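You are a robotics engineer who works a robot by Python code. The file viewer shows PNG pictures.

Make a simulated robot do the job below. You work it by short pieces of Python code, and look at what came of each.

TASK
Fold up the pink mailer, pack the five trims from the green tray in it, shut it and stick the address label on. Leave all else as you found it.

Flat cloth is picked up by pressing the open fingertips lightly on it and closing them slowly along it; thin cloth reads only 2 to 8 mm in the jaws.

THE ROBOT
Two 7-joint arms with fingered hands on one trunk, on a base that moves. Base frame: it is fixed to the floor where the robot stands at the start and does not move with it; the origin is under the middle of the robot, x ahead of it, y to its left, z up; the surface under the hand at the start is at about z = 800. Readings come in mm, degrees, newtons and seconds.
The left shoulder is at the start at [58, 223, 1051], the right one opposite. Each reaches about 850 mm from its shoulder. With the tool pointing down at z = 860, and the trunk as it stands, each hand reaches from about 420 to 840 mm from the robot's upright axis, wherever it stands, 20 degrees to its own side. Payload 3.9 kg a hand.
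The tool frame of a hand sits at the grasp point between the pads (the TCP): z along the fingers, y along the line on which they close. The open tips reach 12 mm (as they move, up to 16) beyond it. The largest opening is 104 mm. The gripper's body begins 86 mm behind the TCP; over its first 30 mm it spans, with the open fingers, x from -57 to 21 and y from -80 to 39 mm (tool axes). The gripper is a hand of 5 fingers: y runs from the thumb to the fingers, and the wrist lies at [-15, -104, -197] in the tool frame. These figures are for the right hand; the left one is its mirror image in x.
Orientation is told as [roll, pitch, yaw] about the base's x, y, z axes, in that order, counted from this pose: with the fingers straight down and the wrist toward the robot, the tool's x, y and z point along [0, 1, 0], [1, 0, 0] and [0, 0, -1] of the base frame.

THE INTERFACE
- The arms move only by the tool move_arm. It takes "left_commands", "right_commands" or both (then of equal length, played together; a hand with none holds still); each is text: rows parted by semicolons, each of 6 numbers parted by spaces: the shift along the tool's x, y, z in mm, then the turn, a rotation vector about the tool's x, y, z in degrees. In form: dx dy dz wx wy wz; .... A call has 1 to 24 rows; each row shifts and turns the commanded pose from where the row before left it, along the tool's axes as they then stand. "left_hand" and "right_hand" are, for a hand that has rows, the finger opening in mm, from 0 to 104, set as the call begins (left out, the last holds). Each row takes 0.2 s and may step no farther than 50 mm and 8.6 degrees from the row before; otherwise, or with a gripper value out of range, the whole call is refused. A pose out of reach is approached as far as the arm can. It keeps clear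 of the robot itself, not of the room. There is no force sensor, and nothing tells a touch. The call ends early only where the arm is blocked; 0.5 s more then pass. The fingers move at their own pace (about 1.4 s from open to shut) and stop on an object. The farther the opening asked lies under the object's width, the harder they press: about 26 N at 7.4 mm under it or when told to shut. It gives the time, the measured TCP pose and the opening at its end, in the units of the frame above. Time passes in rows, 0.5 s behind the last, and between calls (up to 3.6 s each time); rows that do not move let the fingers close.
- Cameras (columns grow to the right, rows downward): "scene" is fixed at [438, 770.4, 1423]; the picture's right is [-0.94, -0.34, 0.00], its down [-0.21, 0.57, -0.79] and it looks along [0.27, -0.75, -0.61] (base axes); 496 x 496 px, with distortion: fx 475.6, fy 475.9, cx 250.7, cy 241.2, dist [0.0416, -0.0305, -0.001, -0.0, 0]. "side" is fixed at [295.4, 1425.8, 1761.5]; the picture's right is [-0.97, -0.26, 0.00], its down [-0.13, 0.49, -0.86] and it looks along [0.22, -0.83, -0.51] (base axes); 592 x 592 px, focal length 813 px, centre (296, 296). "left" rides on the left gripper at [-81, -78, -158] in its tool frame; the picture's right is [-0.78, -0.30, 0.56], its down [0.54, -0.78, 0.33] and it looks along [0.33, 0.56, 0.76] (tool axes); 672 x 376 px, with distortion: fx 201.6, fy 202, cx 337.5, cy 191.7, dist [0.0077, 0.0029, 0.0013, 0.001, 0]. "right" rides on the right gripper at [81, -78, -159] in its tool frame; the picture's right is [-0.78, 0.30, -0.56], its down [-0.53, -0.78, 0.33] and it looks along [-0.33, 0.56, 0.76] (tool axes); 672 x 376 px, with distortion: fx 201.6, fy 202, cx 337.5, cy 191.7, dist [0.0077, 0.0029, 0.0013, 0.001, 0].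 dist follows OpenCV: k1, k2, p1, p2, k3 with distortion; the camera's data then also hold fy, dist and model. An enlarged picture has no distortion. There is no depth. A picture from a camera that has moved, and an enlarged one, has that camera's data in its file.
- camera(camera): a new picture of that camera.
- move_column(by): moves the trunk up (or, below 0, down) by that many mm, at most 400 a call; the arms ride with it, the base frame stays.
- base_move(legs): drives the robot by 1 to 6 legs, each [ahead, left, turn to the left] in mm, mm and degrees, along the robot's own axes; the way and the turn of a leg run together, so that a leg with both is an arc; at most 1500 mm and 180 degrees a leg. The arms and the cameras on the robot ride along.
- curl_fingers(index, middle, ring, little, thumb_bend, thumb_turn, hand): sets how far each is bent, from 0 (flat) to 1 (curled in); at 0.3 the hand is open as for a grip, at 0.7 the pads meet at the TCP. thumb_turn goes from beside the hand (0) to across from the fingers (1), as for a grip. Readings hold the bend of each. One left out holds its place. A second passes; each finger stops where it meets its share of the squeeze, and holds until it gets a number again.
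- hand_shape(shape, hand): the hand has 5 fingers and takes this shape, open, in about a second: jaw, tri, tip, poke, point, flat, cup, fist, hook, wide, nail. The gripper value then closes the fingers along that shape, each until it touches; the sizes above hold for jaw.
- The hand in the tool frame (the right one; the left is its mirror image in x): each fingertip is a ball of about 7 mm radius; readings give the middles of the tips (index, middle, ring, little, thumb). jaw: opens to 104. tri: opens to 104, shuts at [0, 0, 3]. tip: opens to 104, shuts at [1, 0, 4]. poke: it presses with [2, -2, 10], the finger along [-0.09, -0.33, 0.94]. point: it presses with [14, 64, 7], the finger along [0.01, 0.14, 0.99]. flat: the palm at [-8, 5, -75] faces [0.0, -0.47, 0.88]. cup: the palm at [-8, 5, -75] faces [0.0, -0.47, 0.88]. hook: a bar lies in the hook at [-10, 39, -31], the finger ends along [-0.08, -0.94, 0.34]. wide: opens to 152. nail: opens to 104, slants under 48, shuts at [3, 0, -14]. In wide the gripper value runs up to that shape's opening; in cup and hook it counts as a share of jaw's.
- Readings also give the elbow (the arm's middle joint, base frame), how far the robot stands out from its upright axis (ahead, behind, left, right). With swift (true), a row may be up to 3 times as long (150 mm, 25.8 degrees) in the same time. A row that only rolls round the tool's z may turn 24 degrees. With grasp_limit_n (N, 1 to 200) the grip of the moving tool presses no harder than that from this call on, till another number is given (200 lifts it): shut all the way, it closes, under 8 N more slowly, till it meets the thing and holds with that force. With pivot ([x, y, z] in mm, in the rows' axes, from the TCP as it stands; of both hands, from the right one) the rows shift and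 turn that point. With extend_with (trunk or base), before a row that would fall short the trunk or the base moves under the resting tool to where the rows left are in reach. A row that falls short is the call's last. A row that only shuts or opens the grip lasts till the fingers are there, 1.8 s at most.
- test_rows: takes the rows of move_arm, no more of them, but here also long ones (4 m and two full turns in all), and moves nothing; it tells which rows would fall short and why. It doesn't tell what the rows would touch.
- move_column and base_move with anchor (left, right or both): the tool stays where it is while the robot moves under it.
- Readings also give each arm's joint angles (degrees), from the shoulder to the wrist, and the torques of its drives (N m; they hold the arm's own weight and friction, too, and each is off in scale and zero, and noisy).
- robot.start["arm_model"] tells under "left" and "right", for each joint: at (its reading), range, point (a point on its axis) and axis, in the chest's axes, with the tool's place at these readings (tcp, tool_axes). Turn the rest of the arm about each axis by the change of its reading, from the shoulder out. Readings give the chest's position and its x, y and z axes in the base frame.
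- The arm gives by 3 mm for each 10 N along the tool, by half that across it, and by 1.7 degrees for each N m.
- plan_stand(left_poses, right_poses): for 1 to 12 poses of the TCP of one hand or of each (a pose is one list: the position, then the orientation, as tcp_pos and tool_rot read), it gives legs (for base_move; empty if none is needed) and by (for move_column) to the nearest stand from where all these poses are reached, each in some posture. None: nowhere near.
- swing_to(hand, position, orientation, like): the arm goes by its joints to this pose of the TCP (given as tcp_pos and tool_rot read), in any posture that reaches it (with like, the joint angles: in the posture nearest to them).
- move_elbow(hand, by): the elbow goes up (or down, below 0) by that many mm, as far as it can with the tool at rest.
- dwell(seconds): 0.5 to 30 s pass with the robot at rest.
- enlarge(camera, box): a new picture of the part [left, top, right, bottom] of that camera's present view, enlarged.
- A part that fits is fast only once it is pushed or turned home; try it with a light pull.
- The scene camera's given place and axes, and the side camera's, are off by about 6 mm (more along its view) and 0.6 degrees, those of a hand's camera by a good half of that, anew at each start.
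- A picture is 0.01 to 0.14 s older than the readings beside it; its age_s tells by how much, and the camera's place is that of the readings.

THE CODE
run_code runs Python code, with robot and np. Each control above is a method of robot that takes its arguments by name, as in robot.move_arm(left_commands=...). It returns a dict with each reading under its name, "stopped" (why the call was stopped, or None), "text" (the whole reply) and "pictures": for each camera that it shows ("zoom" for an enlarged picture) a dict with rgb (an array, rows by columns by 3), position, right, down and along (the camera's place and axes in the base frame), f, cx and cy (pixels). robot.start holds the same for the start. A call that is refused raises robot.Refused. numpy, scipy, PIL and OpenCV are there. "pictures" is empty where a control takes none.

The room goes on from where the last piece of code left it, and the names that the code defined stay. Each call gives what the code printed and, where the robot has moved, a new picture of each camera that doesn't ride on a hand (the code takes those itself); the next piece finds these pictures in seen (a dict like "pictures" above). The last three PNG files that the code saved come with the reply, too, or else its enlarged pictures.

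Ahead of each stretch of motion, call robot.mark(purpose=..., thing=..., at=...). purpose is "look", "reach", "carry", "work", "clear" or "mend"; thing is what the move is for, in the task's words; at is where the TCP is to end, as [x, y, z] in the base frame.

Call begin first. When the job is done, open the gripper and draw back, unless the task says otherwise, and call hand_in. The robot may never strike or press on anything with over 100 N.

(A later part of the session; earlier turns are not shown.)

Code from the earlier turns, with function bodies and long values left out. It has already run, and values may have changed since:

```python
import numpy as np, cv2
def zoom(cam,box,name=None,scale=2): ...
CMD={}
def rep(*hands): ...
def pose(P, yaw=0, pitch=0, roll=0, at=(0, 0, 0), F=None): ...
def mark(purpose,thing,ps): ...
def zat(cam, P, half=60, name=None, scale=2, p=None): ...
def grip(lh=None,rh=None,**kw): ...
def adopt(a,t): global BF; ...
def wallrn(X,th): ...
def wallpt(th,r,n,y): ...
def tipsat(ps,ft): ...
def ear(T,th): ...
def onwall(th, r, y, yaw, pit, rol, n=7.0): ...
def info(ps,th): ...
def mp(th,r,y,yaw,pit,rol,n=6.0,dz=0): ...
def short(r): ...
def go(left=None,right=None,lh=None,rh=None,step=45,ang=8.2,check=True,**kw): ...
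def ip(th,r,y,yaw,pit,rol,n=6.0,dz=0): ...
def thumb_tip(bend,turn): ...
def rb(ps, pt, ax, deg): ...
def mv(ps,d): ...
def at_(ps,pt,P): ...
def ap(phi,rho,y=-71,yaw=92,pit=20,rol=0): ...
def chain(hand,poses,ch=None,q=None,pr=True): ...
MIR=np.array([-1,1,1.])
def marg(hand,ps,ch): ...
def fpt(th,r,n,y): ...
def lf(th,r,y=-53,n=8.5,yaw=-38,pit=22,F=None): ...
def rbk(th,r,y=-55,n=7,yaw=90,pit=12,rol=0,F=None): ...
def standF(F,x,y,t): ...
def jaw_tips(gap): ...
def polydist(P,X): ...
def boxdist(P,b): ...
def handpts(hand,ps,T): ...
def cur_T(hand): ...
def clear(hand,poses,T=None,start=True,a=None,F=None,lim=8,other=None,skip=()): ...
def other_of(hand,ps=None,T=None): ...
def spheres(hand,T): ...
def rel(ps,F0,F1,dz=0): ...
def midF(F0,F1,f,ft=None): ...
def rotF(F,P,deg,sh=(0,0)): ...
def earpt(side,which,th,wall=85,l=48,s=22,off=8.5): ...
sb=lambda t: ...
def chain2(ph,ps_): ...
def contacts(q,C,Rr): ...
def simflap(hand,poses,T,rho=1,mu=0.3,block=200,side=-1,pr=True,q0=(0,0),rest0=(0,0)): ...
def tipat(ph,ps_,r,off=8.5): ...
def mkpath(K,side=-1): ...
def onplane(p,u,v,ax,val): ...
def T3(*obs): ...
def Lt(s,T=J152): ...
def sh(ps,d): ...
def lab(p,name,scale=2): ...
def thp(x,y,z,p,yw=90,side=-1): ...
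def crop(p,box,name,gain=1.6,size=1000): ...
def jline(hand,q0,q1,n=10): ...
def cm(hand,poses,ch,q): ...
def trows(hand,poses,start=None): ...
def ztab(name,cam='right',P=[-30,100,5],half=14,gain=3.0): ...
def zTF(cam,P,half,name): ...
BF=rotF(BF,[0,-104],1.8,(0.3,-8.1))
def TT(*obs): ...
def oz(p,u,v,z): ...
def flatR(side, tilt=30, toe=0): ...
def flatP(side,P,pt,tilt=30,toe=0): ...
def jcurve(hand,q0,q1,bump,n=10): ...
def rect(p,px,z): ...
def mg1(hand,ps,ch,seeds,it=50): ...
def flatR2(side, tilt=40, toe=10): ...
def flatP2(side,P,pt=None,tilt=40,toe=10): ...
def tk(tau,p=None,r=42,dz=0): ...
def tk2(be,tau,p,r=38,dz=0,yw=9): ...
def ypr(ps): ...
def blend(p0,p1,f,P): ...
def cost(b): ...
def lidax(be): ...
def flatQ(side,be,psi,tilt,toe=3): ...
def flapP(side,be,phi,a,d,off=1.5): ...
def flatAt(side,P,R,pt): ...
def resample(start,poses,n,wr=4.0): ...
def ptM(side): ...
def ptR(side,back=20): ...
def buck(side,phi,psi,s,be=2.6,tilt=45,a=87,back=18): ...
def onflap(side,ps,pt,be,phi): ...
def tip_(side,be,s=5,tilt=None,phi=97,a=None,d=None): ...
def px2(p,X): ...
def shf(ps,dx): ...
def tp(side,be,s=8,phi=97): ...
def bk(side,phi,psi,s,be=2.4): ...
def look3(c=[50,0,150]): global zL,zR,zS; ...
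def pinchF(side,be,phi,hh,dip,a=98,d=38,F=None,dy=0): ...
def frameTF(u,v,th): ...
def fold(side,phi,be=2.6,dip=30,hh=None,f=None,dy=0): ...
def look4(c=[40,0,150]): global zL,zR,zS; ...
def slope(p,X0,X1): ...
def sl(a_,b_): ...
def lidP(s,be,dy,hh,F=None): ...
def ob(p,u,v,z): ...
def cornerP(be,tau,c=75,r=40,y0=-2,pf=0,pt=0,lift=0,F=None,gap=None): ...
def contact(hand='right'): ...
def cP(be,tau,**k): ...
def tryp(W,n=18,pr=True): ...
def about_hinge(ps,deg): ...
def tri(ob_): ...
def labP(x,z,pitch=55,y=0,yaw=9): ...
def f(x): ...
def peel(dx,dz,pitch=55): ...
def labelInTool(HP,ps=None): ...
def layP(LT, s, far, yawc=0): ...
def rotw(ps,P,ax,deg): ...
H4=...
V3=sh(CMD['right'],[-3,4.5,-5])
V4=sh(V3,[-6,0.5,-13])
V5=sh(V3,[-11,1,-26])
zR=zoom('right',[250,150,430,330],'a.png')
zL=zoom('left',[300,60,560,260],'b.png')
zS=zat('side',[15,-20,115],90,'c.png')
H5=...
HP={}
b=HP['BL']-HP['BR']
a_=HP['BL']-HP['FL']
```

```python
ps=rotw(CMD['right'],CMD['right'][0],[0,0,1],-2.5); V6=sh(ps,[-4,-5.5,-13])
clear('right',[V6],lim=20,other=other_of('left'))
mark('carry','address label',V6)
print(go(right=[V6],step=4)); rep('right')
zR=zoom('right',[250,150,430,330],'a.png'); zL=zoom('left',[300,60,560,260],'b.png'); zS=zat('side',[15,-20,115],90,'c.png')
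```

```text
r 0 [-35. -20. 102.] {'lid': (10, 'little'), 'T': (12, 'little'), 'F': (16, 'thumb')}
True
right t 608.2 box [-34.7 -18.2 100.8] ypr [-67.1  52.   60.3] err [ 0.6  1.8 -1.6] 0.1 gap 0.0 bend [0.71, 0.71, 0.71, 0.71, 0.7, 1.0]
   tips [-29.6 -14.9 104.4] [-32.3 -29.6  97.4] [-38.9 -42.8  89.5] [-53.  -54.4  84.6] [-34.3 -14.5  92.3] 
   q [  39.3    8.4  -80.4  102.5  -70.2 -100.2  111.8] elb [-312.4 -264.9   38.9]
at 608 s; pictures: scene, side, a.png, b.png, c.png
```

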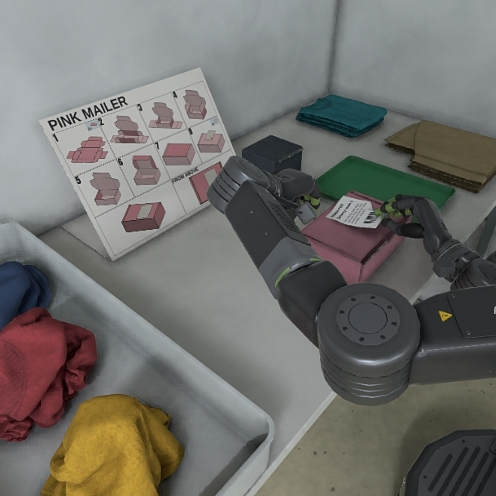

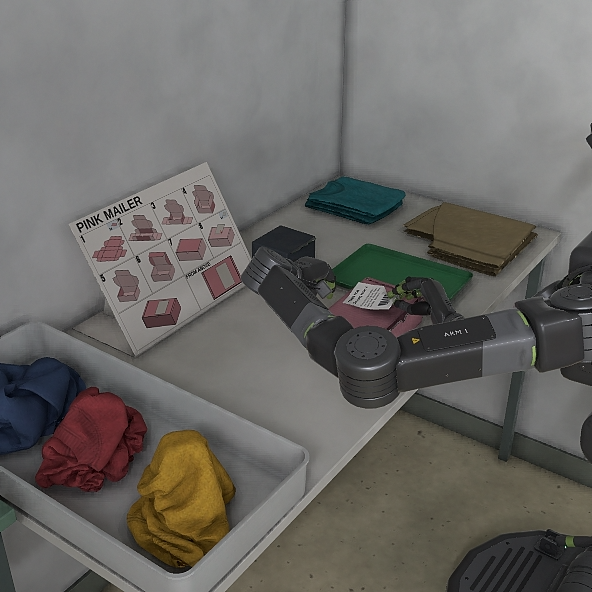

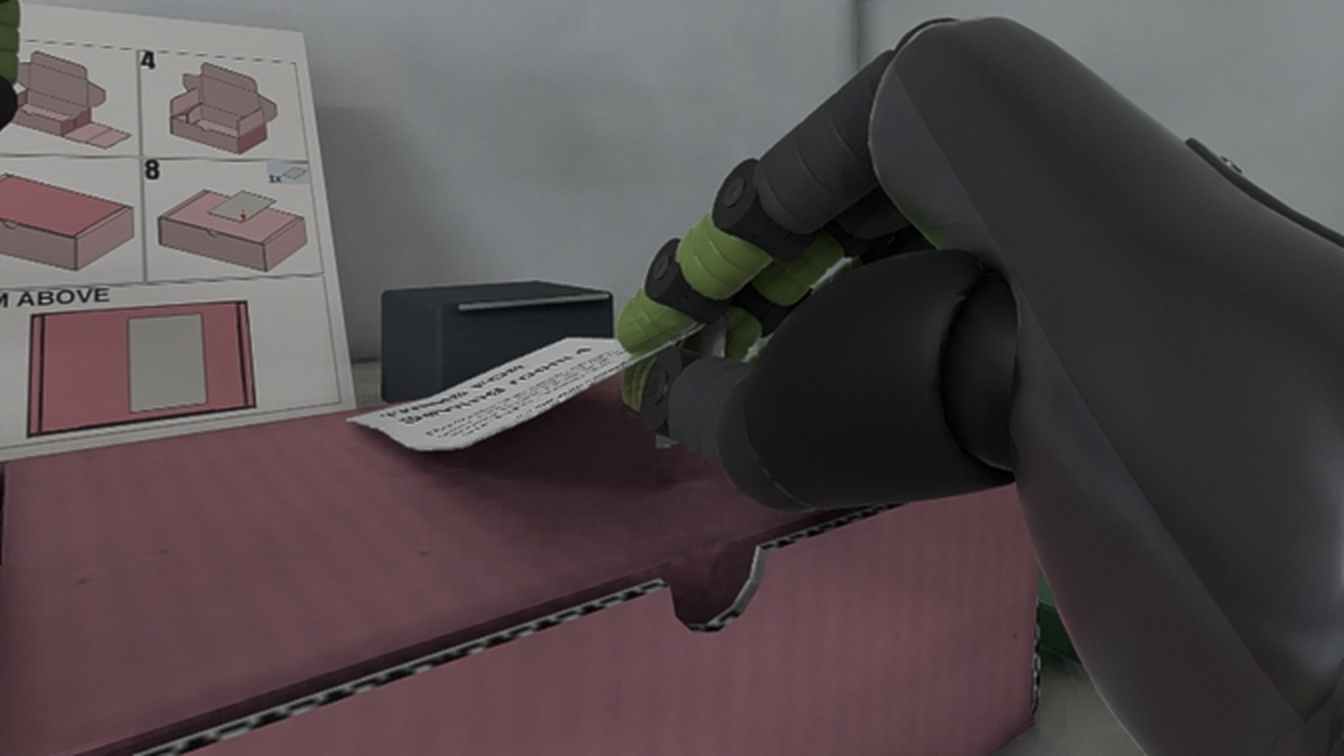

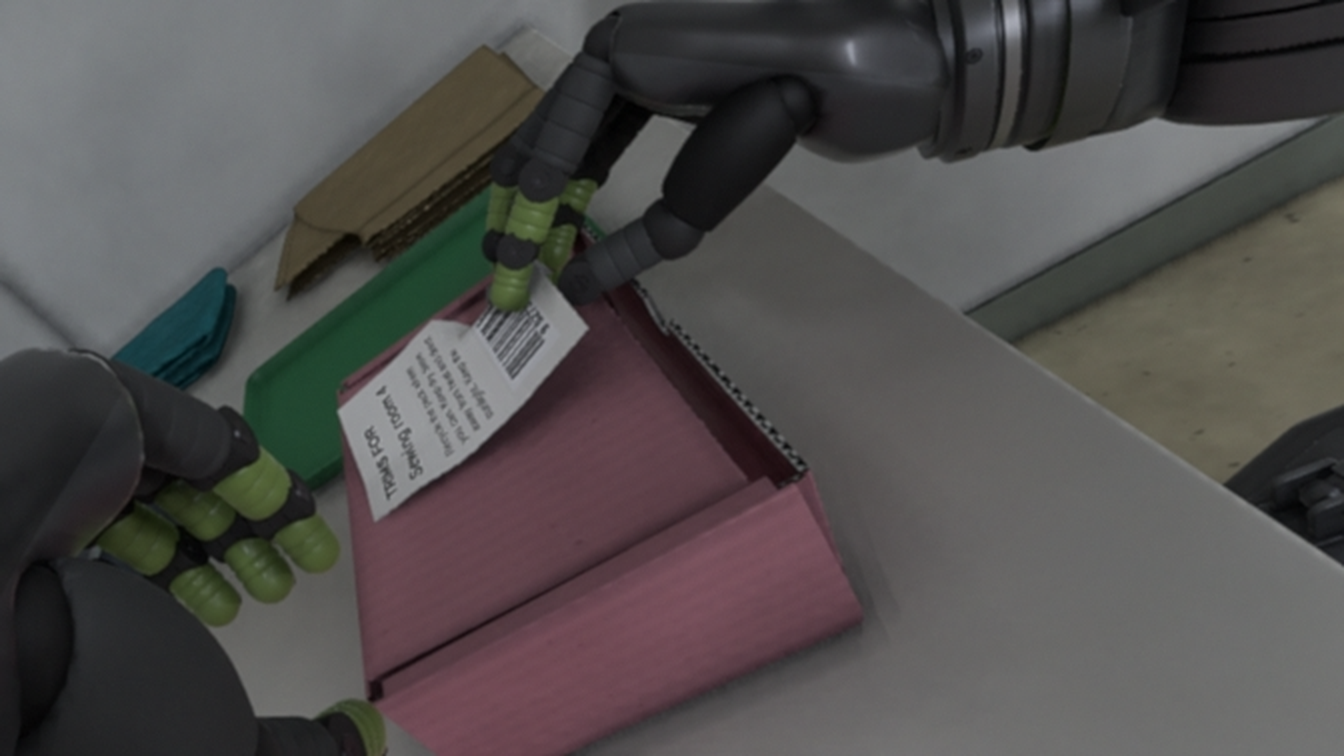

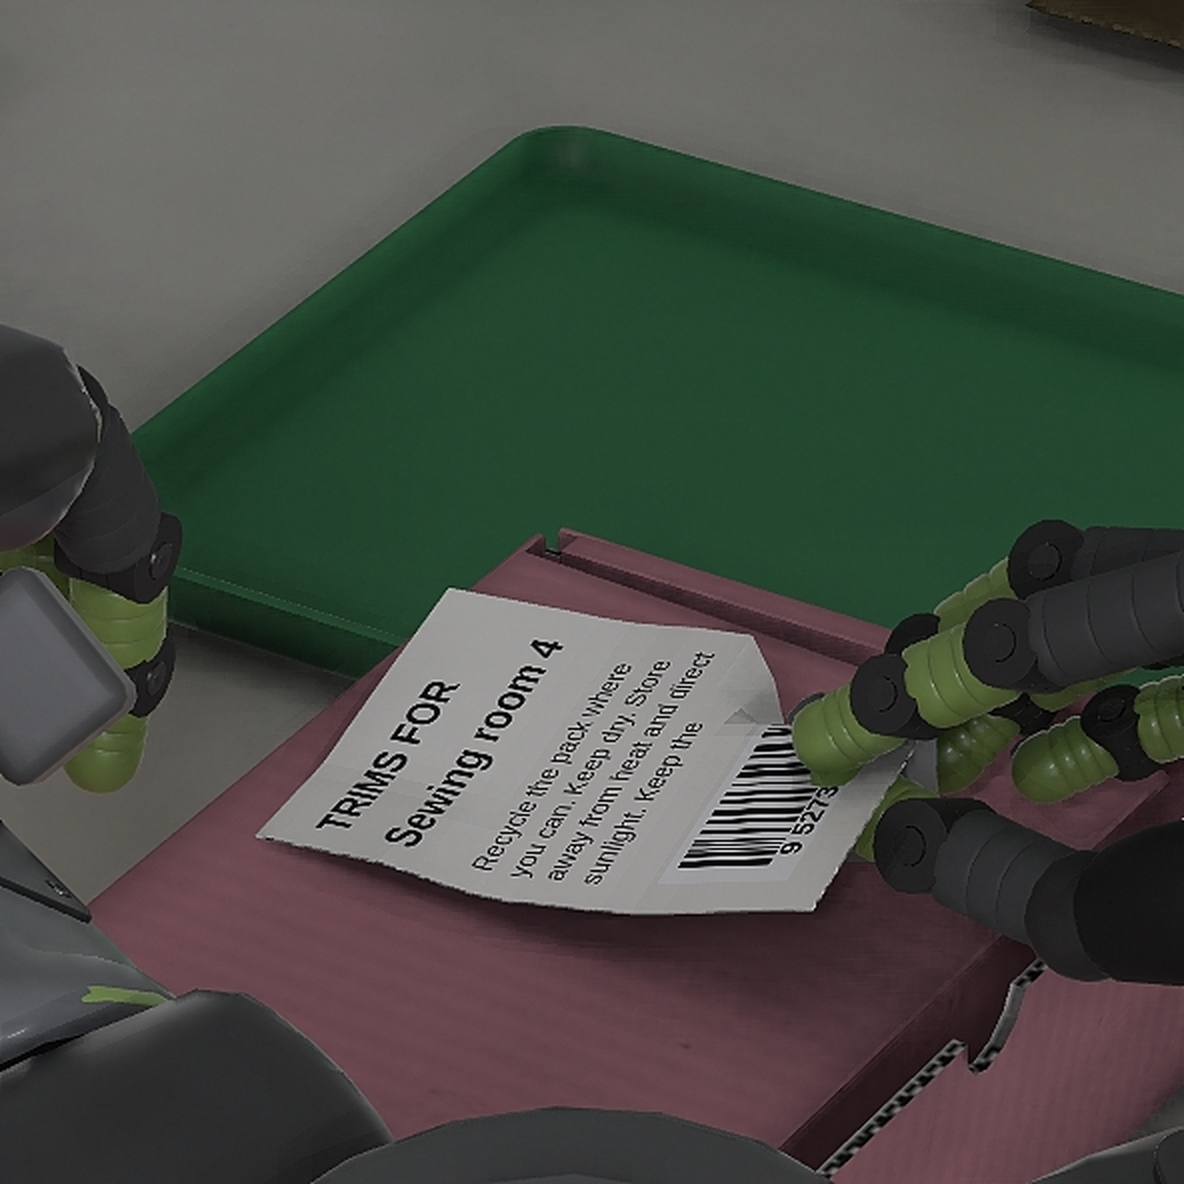

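```python
H6={'FL':[(zS,814,910),(zL,588,329)],'BL':[(zR,347,421),(zS,255,836),(zL,376,521)],'BR':[(zR,568,337),(zS,450,588),(zL,338,410)],'midR':[(zS,752,635),(zL,433,320)]}
HP={}
for k,o in H6.items():
    X,r=tri(o); HP[k]=X; print(k,BF.l(X).round(1),r.round(1))
print(np.linalg.norm(HP['BL']-HP['BR']),np.linalg.norm(HP['BL']-HP['FL']))
b=HP['BL']-HP['BR']; a_=HP['BL']-HP['FL']; print('far edge',(b@BF.R).round(1),'left edge',(a_@BF.R).round(1))
print('left edge on lid plane',ob(zS,255,836,71.3),ob(zS,485,900,71),ob(zL,376,521,71.3),ob(zL,450,472,71))
```

```text
FL [-48.9  18.   91.3] [0.7 0.7]
BL [61.1 20.1 70. ] [1.2 1.7 0.5]
BR [ 64.8 -54.6  85.1] [1.2 1.6 0.6]
midR [  3.3 -57.9  93.4] [0.5 0.5]
76.28059602498085 112.02631995368321
far edge [ -3.7  74.7 -15.1] left edge [110.    2.1 -21.3]
left edge on lid plane [60.8 19.1 71.3] [16.  15.4 71. ] [60.5 22.6 71.3] [23.3 20.5 71. ]
at 608 s; pictures: none, as the robot has not moved
```

```python
TLc=cur_T('left')*MIR; print(TLc)
def lp(P,pitch,yaw=-90,roll=0): return pose(P,yaw,pitch,roll,at=TLc[4])
Ta=lp([44,40,112],14); Tb=lp([44,8,90],9); Tc=lp([44,8,77],7); Td=lp([44,8,74.5],0.5)
for P_ in (Tb,Tc,Td): print(BF.l(P_[0]+TLc@P_[1].T).round().tolist())
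clear('left',[Ta,Tb,Tc,Td],lim=25,other=other_of('right'))
r=trows('left',[Ta,Tb,Tc,Td])
if 'every row' in r['text']:
    mark('reach','address label',Tb)
    print(go(left=[Ta,Tb],step=[30,15])); rep('left')
    zR=zoom('right',[250,150,430,330],'a.png'); zL=zoom('left',[280,130,520,330],'b.png')
```

```text
[[ -6.   24.6   3.8]
 [ 10.4  24.8   3.8]
 [ 26.8  25.1   0. ]
 [ 42.4  27.9 -11.6]
 [  0.1 -24.5   2.7]]
[[38.0, -41.0, 97.0], [54.0, -41.0, 97.0], [71.0, -41.0, 100.0], [86.0, -42.0, 112.0], [44.0, 8.0, 90.0]]
[[38.0, -41.0, 82.0], [54.0, -41.0, 82.0], [71.0, -41.0, 86.0], [86.0, -42.0, 98.0], [44.0, 8.0, 77.0]]
[[38.0, -41.0, 74.0], [54.0, -41.0, 74.0], [71.0, -42.0, 78.0], [86.0, -44.0, 89.0], [44.0, 8.0, 74.0]]
  l 0 [ 44.  17. 121.] {}
  l 1 [ 44. -16.  96.] {'lid': (12, 'thumb'), 'B': (23, 'ring')}
  l 2 [ 44. -16.  83.] {'B': (8, 'ring'), 'lid': (-1, 'thumb')}
  l 3 [ 44. -16.  77.] {'B': (0, 'ring'), 'lid': (-4, 'middle')}
every row is in reach
left fingertips at the last pose, as now bent (base frame): [[523.0, -95.0, 874.0], [539.0, -101.0, 874.0], [554.0, -107.0, 878.0], [568.0, -114.0, 890.0], [545.0, -51.0, 874.0]]
True
left t 610.4 box [ 44.1 -16.   98.4] ypr [-90.    9.2  -0.1] err [ 0.2 -0.2  1.9] 0.2 gap 35.4 bend [0.57, 0.57, 0.57, 0.56, 0.56, 1.0]
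   tips [ 38.1 -40.9  98.6] [ 54.5 -41.1  98.6] [ 70.9 -40.8 102.4] [ 86.5 -41.7 114.2] [44.2  7.7 91.8] 
   q [ 88.3  26.3 -83.8  71.3 117.4 -58.4 -51.7] elb [-159.6  328.5  274.7]
at 610 s; pictures: scene, side, a.png, b.png
```

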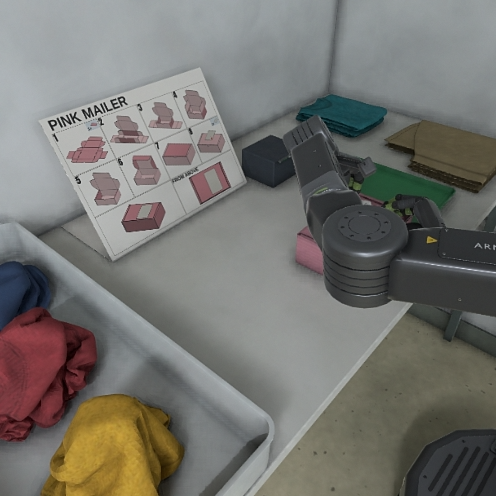

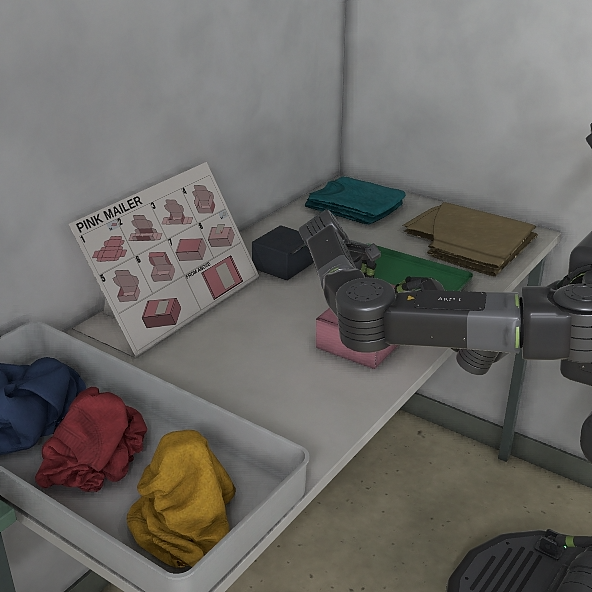

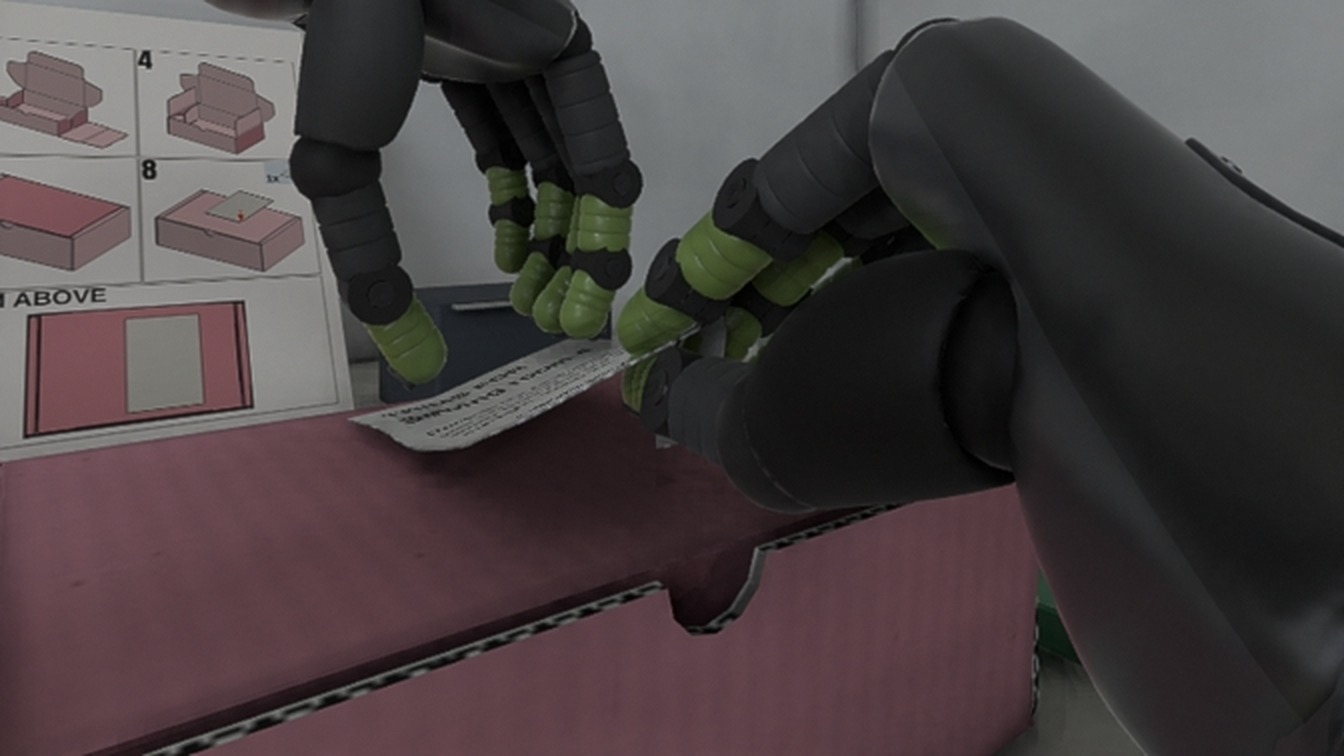

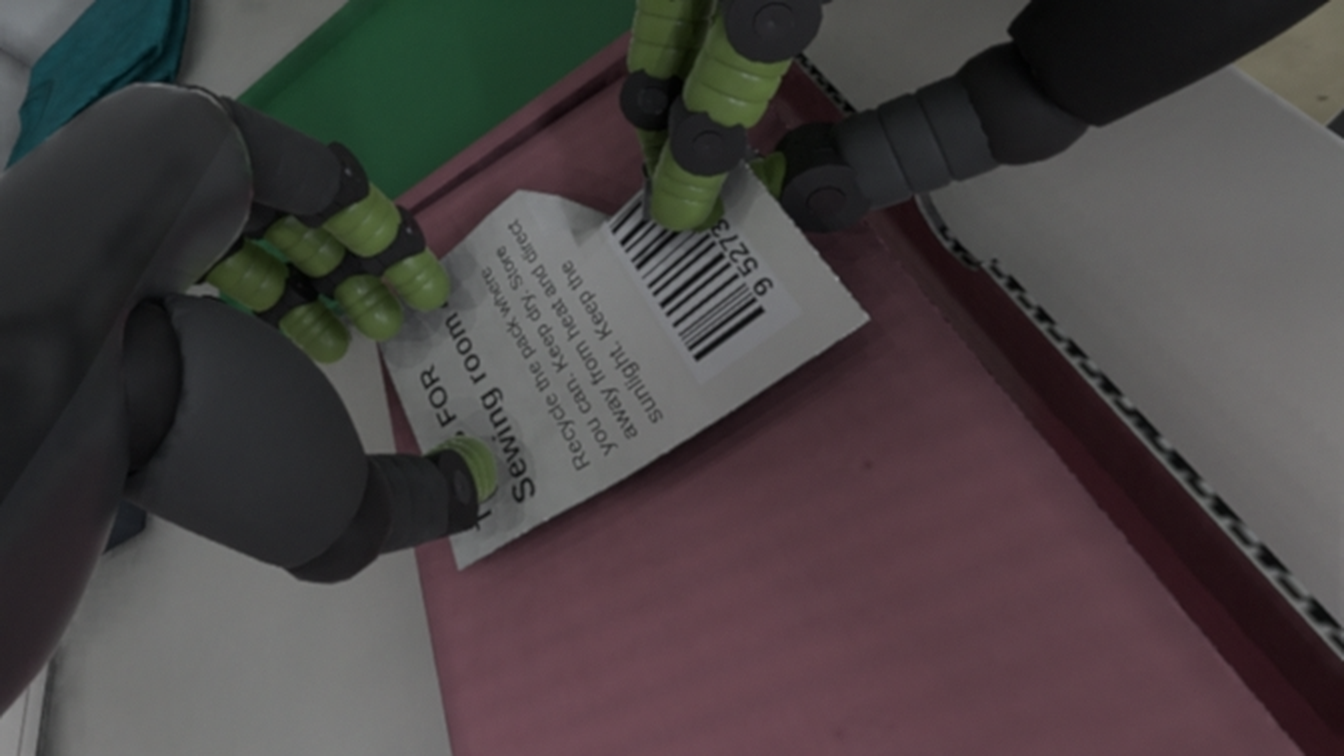

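```python
Tc=lp([44,8,76],8); Td=lp([44,8,73.5],0.5)
mark('work','address label',Td)
print(go(left=[Tc,Td],step=4,ang=2.5)); rep('left')
zR=zoom('right',[250,150,430,330],'a.png'); zL=zoom('left',[280,130,520,330],'b.png')
```

```text
True
left t 612.2 box [ 44.5 -19.4  83.1] ypr [-90.1   1.    0.2] err [ 0.6 -2.9  6.7] 0.5 gap 34.9 bend [0.57, 0.58, 0.57, 0.56, 0.57, 1.0]
   tips [ 38.5 -44.   79.7] [ 54.8 -42.   81.1] [ 71.3 -44.5  83.6] [ 86.8 -47.1  95.3] [44.4  6.1 79.8] 
   q [ 90.7  22.7 -87.5  69.5 112.3 -60.7 -47.2] elb [-152.   309.7  288.1]
at 612 s; pictures: scene, side, a.png, b.png
```

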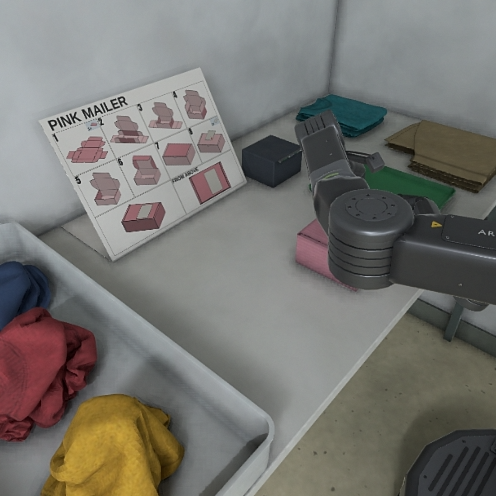

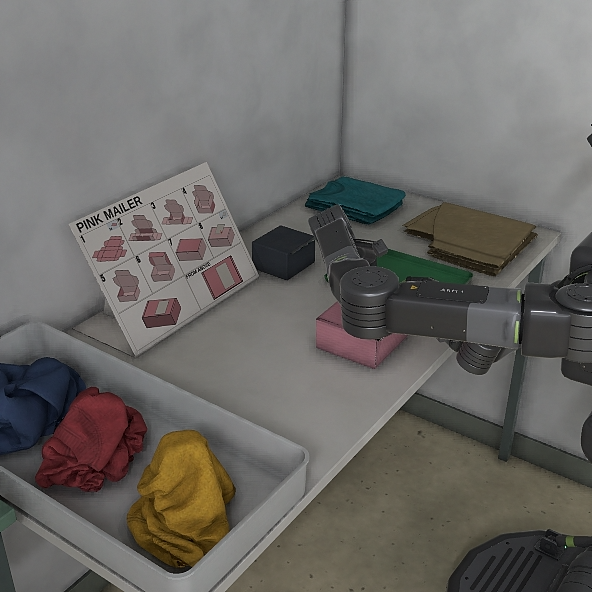

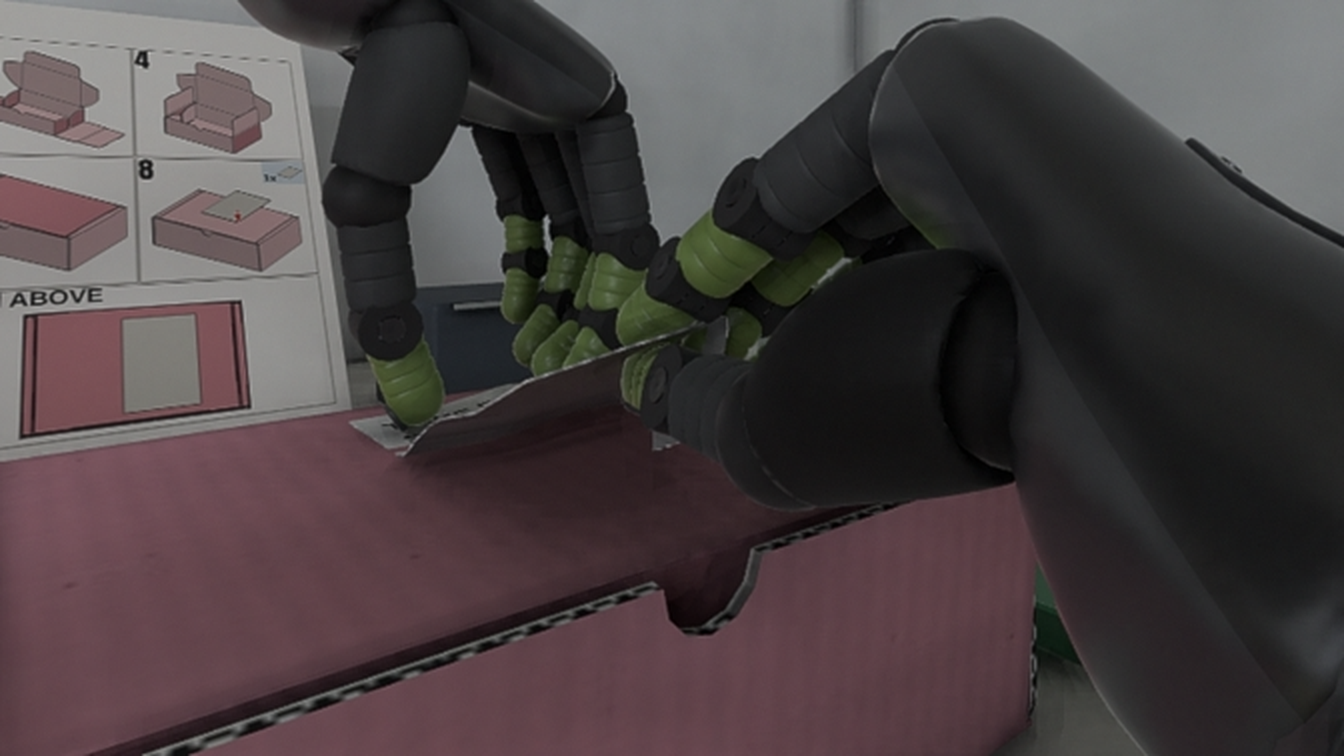

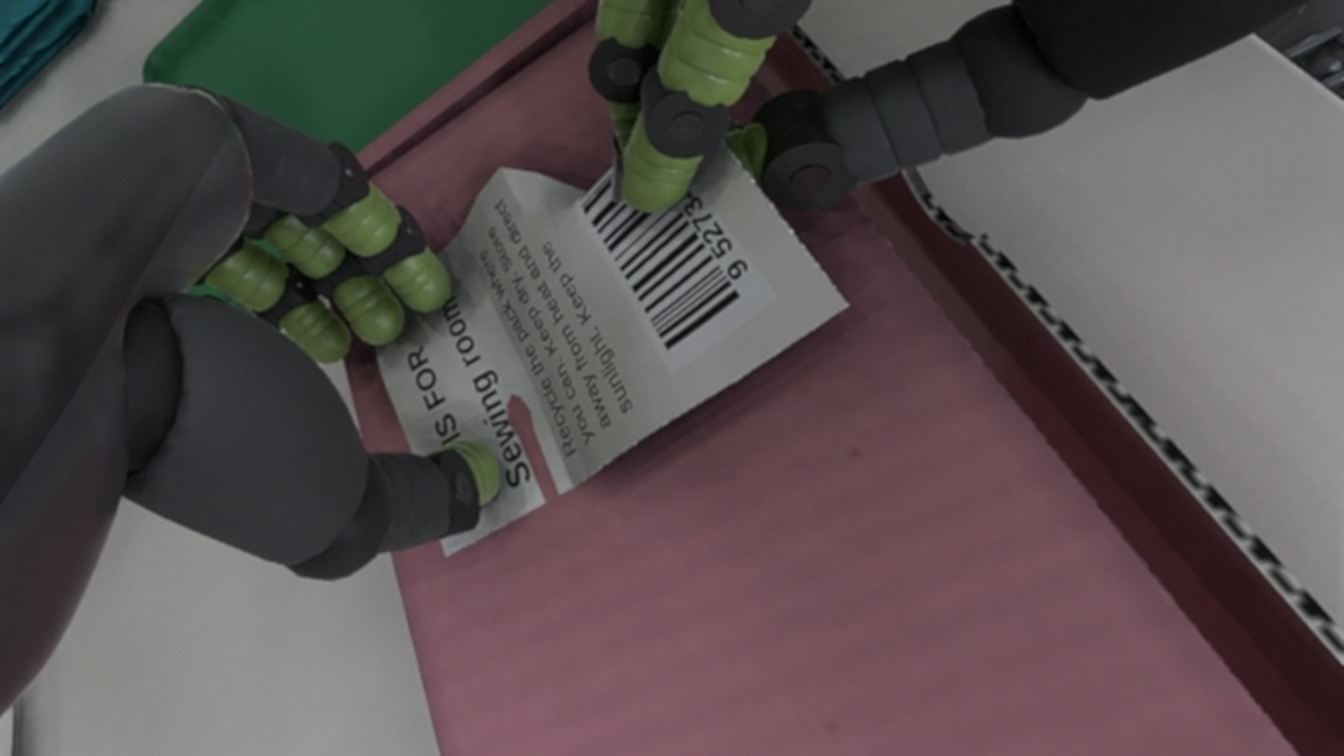

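```python
O1=sh(CMD['right'],[-18,0,1]); O2=sh(CMD['right'],[-50,-8,10])
clear('right',[CMD['right'],O1,O2],T=26,lim=20,other=other_of('left'))
r=trows('right',[O1,O2])
mark('clear','address label',O2)
grip(rh=26,grasp_limit_n=200); rep('right')
zL0=zoom('left',[280,130,520,330],'c.png')
print(go(right=[O1,O2],step=10)); rep()
zR=zoom('right',[250,150,430,330],'a.png'); zL=zoom('left',[280,130,520,330],'b.png')
```

```text
r 0 [-35. -20. 102.] {'F': (12, 'thumb'), 'lid': (8, 'thumb'), 'T': (10, 'thumb')}
  r 1 [-53. -20. 103.] {'F': (10, 'thumb'), 'lid': (8, 'thumb'), 'T': (10, 'thumb')}
  r 2 [-85. -28. 112.] {'F': (11, 'thumb'), 'lid': (11, 'thumb'), 'T': (11, 'thumb')}
every row is in reach
right fingertips at the last pose, as now bent (base frame): [[419.0, -42.0, 915.0], [410.0, -53.0, 906.0], [400.0, -65.0, 899.0], [383.0, -72.0, 895.0], [414.0, -40.0, 903.0]]
right t 613.9 box [-34.7 -18.9 101.6] ypr [-67.1  52.   60.3] err [ 0.6  1.1 -0.8] 0.1 gap 27.8 bend [0.6, 0.6, 0.6, 0.6, 0.59, 1.0]
   tips [-24.1 -25.8 118.7] [-28.1 -39.3 110.3] [-34.4 -52.6 103.2] [-49.2 -66.6  99.3] [-37.1  -7.4  84.7] 
   q [  39.3    8.3  -80.4  102.4  -70.1 -100.1  111.8] elb [-310.9 -264.6   42.6]
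True
left t 616.2 box [ 43.4 -18.   84.3] ypr [-90.    0.7   0.2] err [-0.5 -1.6  7.9] 0.3 gap 34.9 bend [0.57, 0.56, 0.57, 0.56, 0.56, 1.0]
   tips [ 37.5 -42.7  80.8] [ 54.6 -43.2  80.8] [ 70.2 -43.1  84.7] [ 85.8 -45.8  96.4] [43.   6.5 79.4] 
   q [ 90.7  22.5 -87.8  69.3 112.2 -60.9 -46.9] elb [-147.1  307.5  285.6]
right t 616.2 box [-86.4 -26.2 112.2] ypr [-67.2  52.   60.3] err [-1.   1.8 -0.2] 0.2 gap 27.4 bend [0.6, 0.6, 0.6, 0.6, 0.59, 1.0]
   tips [-75.8 -33.1 129.3] [-79.7 -46.6 120.9] [-86.1 -59.9 113.8] [-100.9  -73.8  109.9] [-88.7 -14.7  95.3] 
   q [  31.7    9.5  -79.5  111.1  -78.4 -100.2  105.2] elb [-345.5 -267.3   22.6]
at 616 s; pictures: scene, side, c.png, a.png, b.png
```

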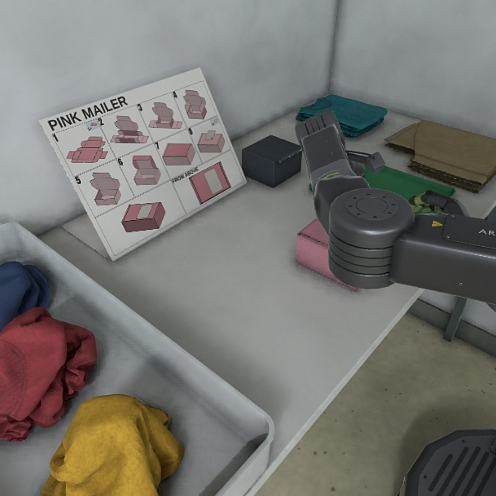

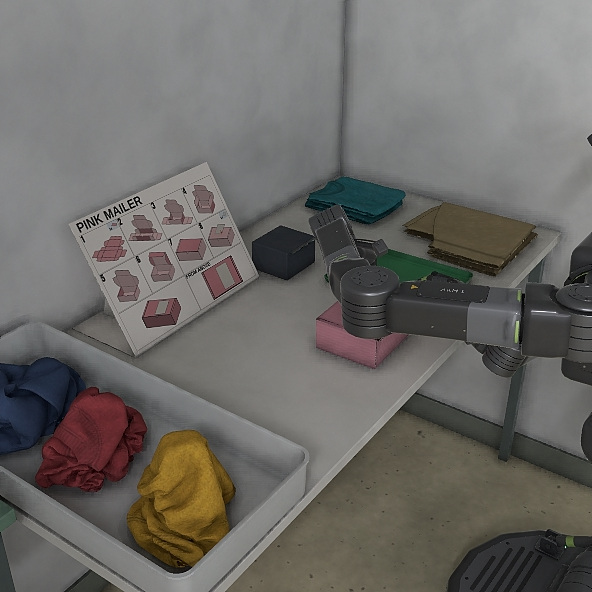

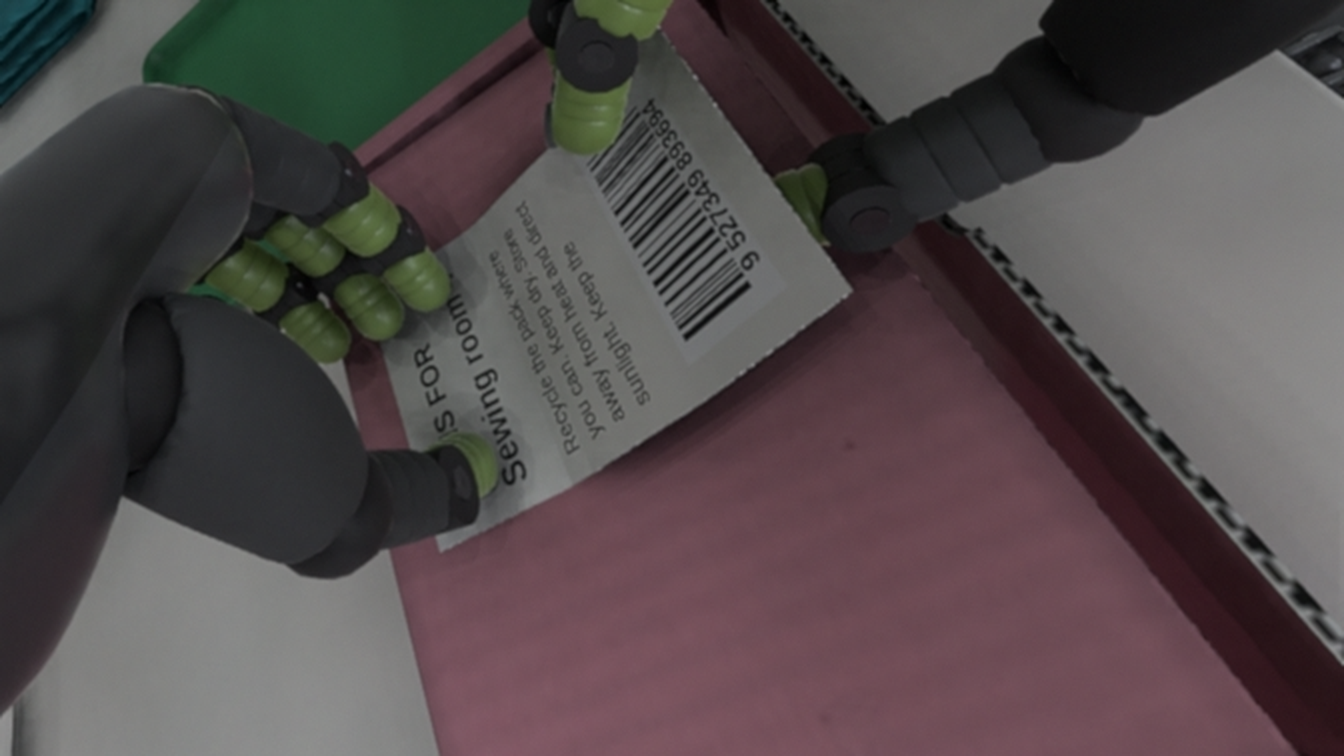

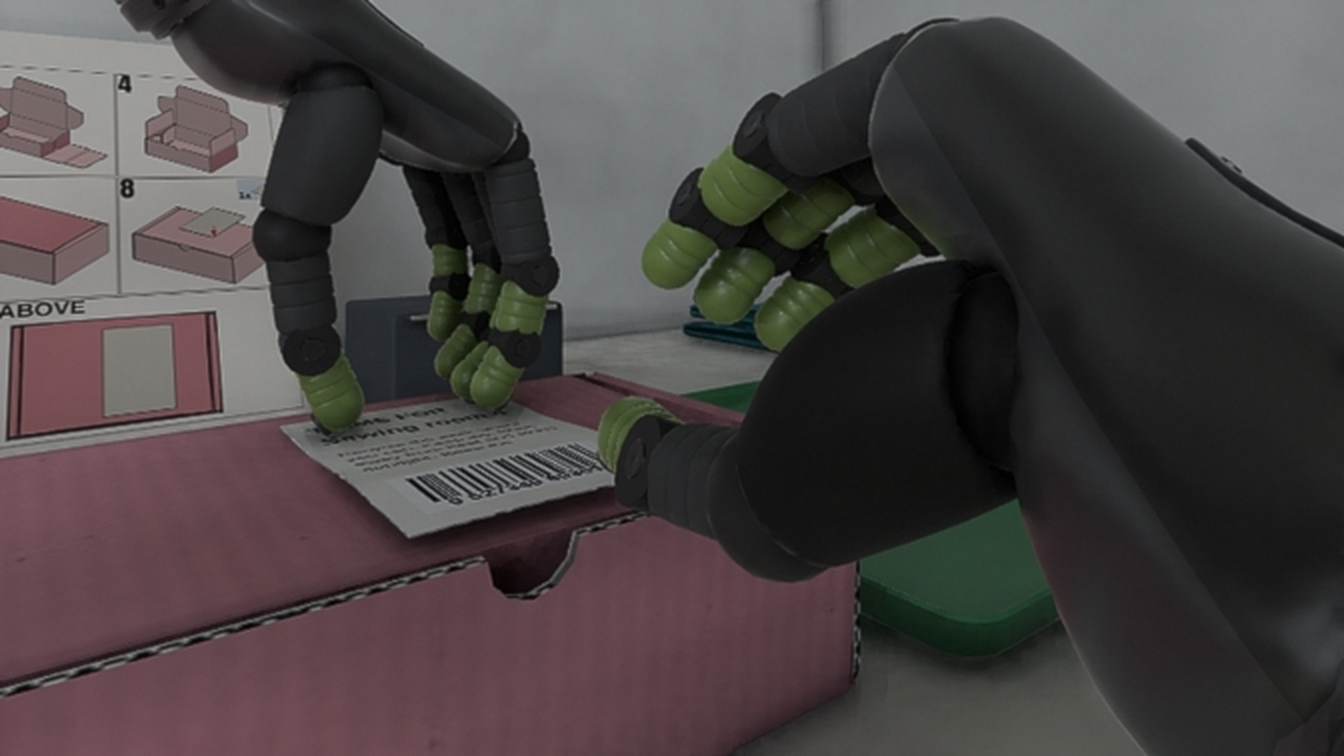

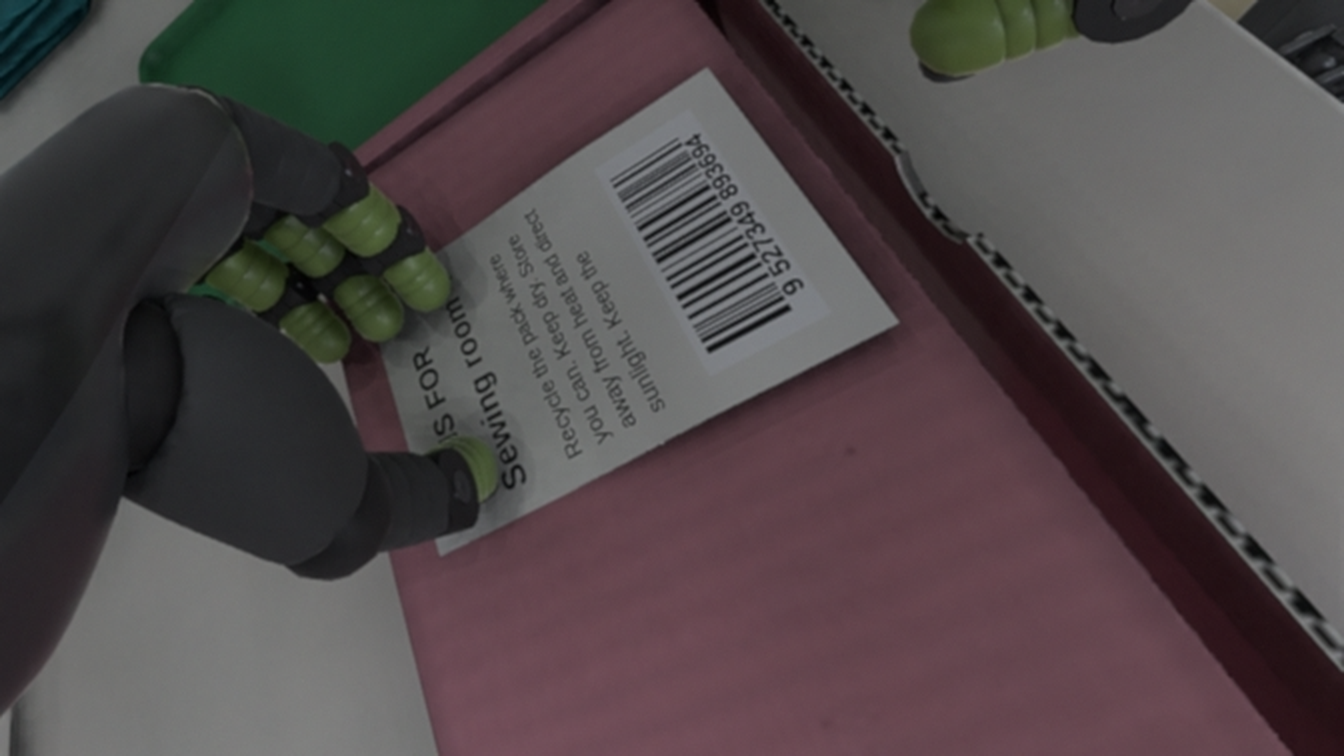

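```python
print('label corners',ob(zL,440,554,71.5),ob(zL,899,321,73),ob(zL,708,68,72),'lid front',ob(zL,700,8,67),ob(zL,1290,735,67))
T104=jaw_tips(100)
def strP(x,y,z,pitch=15,roll=5): return pose([x,y,z],0,pitch,roll,at=T104[1])
for roll in (5,-5): P_=strP(15,-6,75,roll=roll); print(roll,BF.l(P_[0]+T104@P_[1].T).round(1).tolist())
A0=strP(12,-6,90); A1=strP(14,-6,71.3); A2=strP(-46,-6,69.8)
R0=CMD['right']; Wp=[blend(R0,A0,0.35,[-95,-20,135]),blend(R0,A0,0.8,[-70,-2,115]),A0]
oL=other_of('left')
clear('right',Wp+[A1,A2],T=[60,100,100,100,100],lim=22,other=oL)
B0=strP(12,-35,88); B1=strP(14,-35,71.3); B2=strP(-46,-35,69.8)
clear('right',[strP(-44,-12,86),B0,B1,B2],T=100,start=A2,lim=22,other=oL)
pa=resample(R0,Wp,11); trows('right',pa+[A1,A2,B0,B1,B2]); chain('right',pa+[A1,A2])
```

```text
label corners [58.6 18.4 71.5] [-54.3  18.6  73. ] [-54.  -56.1  72. ] lid front [-61.5 -77.3  67. ] [-63.1  90.5  67. ]
5 [[14.5, 10.9, 77.3], [15.0, -6.0, 75.0], [15.3, -23.2, 77.7], [8.1, -39.9, 93.6], [-96.9, 4.8, 48.0]]
-5 [[15.2, 11.0, 74.4], [15.0, -6.0, 75.0], [14.6, -22.5, 80.5], [6.7, -35.9, 99.0], [-96.4, 5.1, 46.2]]
  r 0 [-95. -20. 135.] {'F': (17, 'thumb')}
  r 1 [-70.  -2. 115.] {}
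  r 2 [-44.   5.  80.] {'other': (11, 'middle'), 'F': (18, 'thumb'), 'lid': (13, 'middle')}
  r 3 [-42.   5.  61.] {'F': (17, 'thumb'), 'lid': (-6, 'middle'), 'other': (14, 'middle')}
  r 4 [-102.    5.   60.] {'lid': (-6, 'middle'), 'T': (7, 'index'), 'F': (19, 'index')}
  r 0 [-100.   -1.   76.] {'F': (21, 'middle'), 'lid': (-1, 'middle'), 'T': (9, 'middle')}
  r 1 [-44. -24.  78.] {'lid': (10, 'middle'), 'T': (22, 'middle'), 'other': (10, 'ring'), 'F': (18, 'thumb')}
  r 2 [-42. -24.  61.] {'F': (16, 'thumb'), 'lid': (-6, 'middle'), 'other': (10, 'ring')}
  r 3 [-102.  -24.   60.] {'lid': (-6, 'middle'), 'other': (19, 'middle'), 'T': (7, 'index'), 'F': (19, 'index')}
every row is in reach
right fingertips at the last pose, as now bent (base frame): [[418.0, -34.0, 859.0], [413.0, -51.0, 858.0], [407.0, -66.0, 860.0], [401.0, -82.0, 871.0], [379.0, -27.0, 849.0]]
r tcp [-88. -26. 119.] wrist [-307.   13.  107.] elb [-439. -233.  -11.] [ 14.   4. -62. 117. -84. -78.  94.] e 0.0 mg 27
r tcp [-91. -24. 125.] wrist [-312.    4.  132.] elb [-455. -220.  -13.] [ 10.   2. -58. 122. -78. -73.  84.] e 0.0 mg 22
r tcp [-93. -21. 131.] wrist [-314.   -4.  157.] elb [-453. -213.  -13.] [ 11.   1. -57. 126. -70. -73.  73.] e 0.0 mg 18
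r tcp [-93. -19. 134.] wrist [-312.  -11.  179.] elb [-443. -207.  -11.] [ 12.  -0. -55. 129. -62. -76.  64.] e 0.0 mg 15
r tcp [-88. -15. 129.] wrist [-301.  -17.  195.] elb [-428. -203.   -8.] [ 15.  -1. -54. 129. -54. -79.  57.] e 0.0 mg 15
r tcp [-83. -11. 125.] wrist [-289.  -21.  210.] elb [-410. -199.   -4.] [ 18.  -2. -51. 130. -46. -83.  51.] e 0.0 mg 14
r tcp [-77.  -7. 121.] wrist [-275.  -24.  224.] elb [-391. -195.    2.] [ 21.  -3. -49. 129. -38. -87.  46.] e 0.0 mg 15
r tcp [-72.  -3. 117.] wrist [-258.  -26.  238.] elb [-369. -194.   11.] [ 25.  -4. -47. 127. -31. -92.  42.] e 0.0 mg 17
r tcp [-64.  -0. 107.] wrist [-239.  -27.  243.] elb [-348. -200.   19.] [ 29.  -3. -46. 125. -24. -95.  42.] e 0.0 mg 19
r tcp [-54.   2.  93.] wrist [-218.  -28.  243.] elb [-328. -214.   30.] [ 33.  -1. -46. 121. -16. -97.  43.] e 0.0 mg 18
r tcp [-44.   5.  80.] wrist [-195.  -28.  241.] elb [-303. -233.   46.] [ 39.   2. -48. 117.  -7. -98.  46.] e 0.0 mg 17
r tcp [-42.   5.  61.] wrist [-193.  -28.  223.] elb [-302. -250.   48.] [ 39.   5. -51. 116.  -6. -95.  50.] e 0.0 mg 20
r tcp [-102.    5.   60.] wrist [-253.  -28.  221.] elb [-344. -236.   21.] [  31.    3.  -53.  126.  -15. -101.   47.] e 0.0 mg 14
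at 616 s; pictures: scene, side
```

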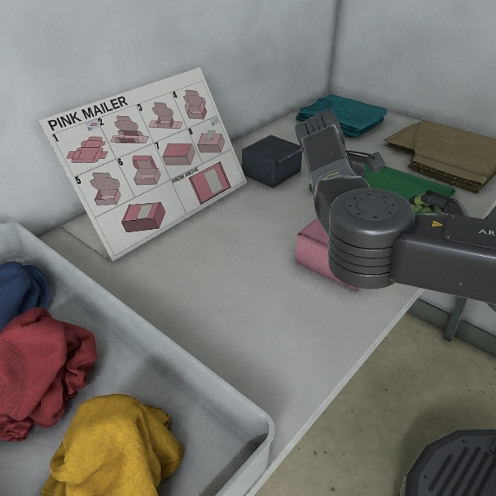

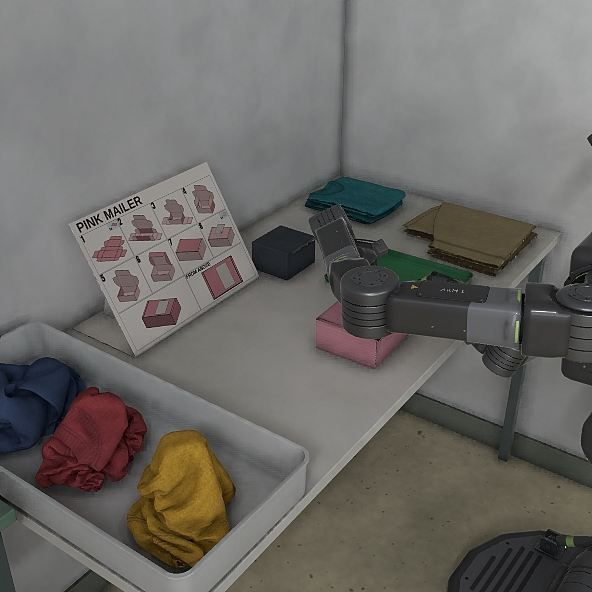

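```python
mark('reach','address label',A1)
print(go(right=pa+[A1],rh=100,step=[45]*len(pa)+[7])); rep()
zR=zoom('right',[250,130,430,330],'a.png'); zL=zoom('left',[280,130,520,330],'b.png')
```

```text
True
left t 619.5 box [ 43.  -18.2  84. ] ypr [-90.    0.7   0.3] err [-0.9 -1.7  7.6] 0.4 gap 36.5 bend [0.57, 0.56, 0.57, 0.56, 0.56, 1.0]
   tips [ 37.  -42.8  80.5] [ 54.1 -43.3  80.6] [ 69.8 -43.3  84.4] [ 85.3 -46.   96.2] [44.3  7.4 79.9] 
   q [ 90.7  22.5 -87.8  69.3 112.1 -60.9 -47. ] elb [-147.1  307.5  285.6]
right t 619.5 box [-42.3   6.5  65.2] ypr [ 0.1 16.1  5.1] err [0.1 1.9 3.9] 1.1 gap 95.7 bend [0.32, 0.3, 0.32, 0.32, 0.34, 0.97]
   tips [13.1 12.5 78.5] [15.5 -4.4 77.6] [ 13.2 -20.1  78.1] [  7.2 -38.1  94.1] [-97.3   6.6  47.4] 
   q [ 41.9   6.8 -53.9 116.1  -5.2 -95.3  53.4] elb [-292.4 -259.7   57.9]
at 620 s; pictures: scene, side, a.png, b.png
```

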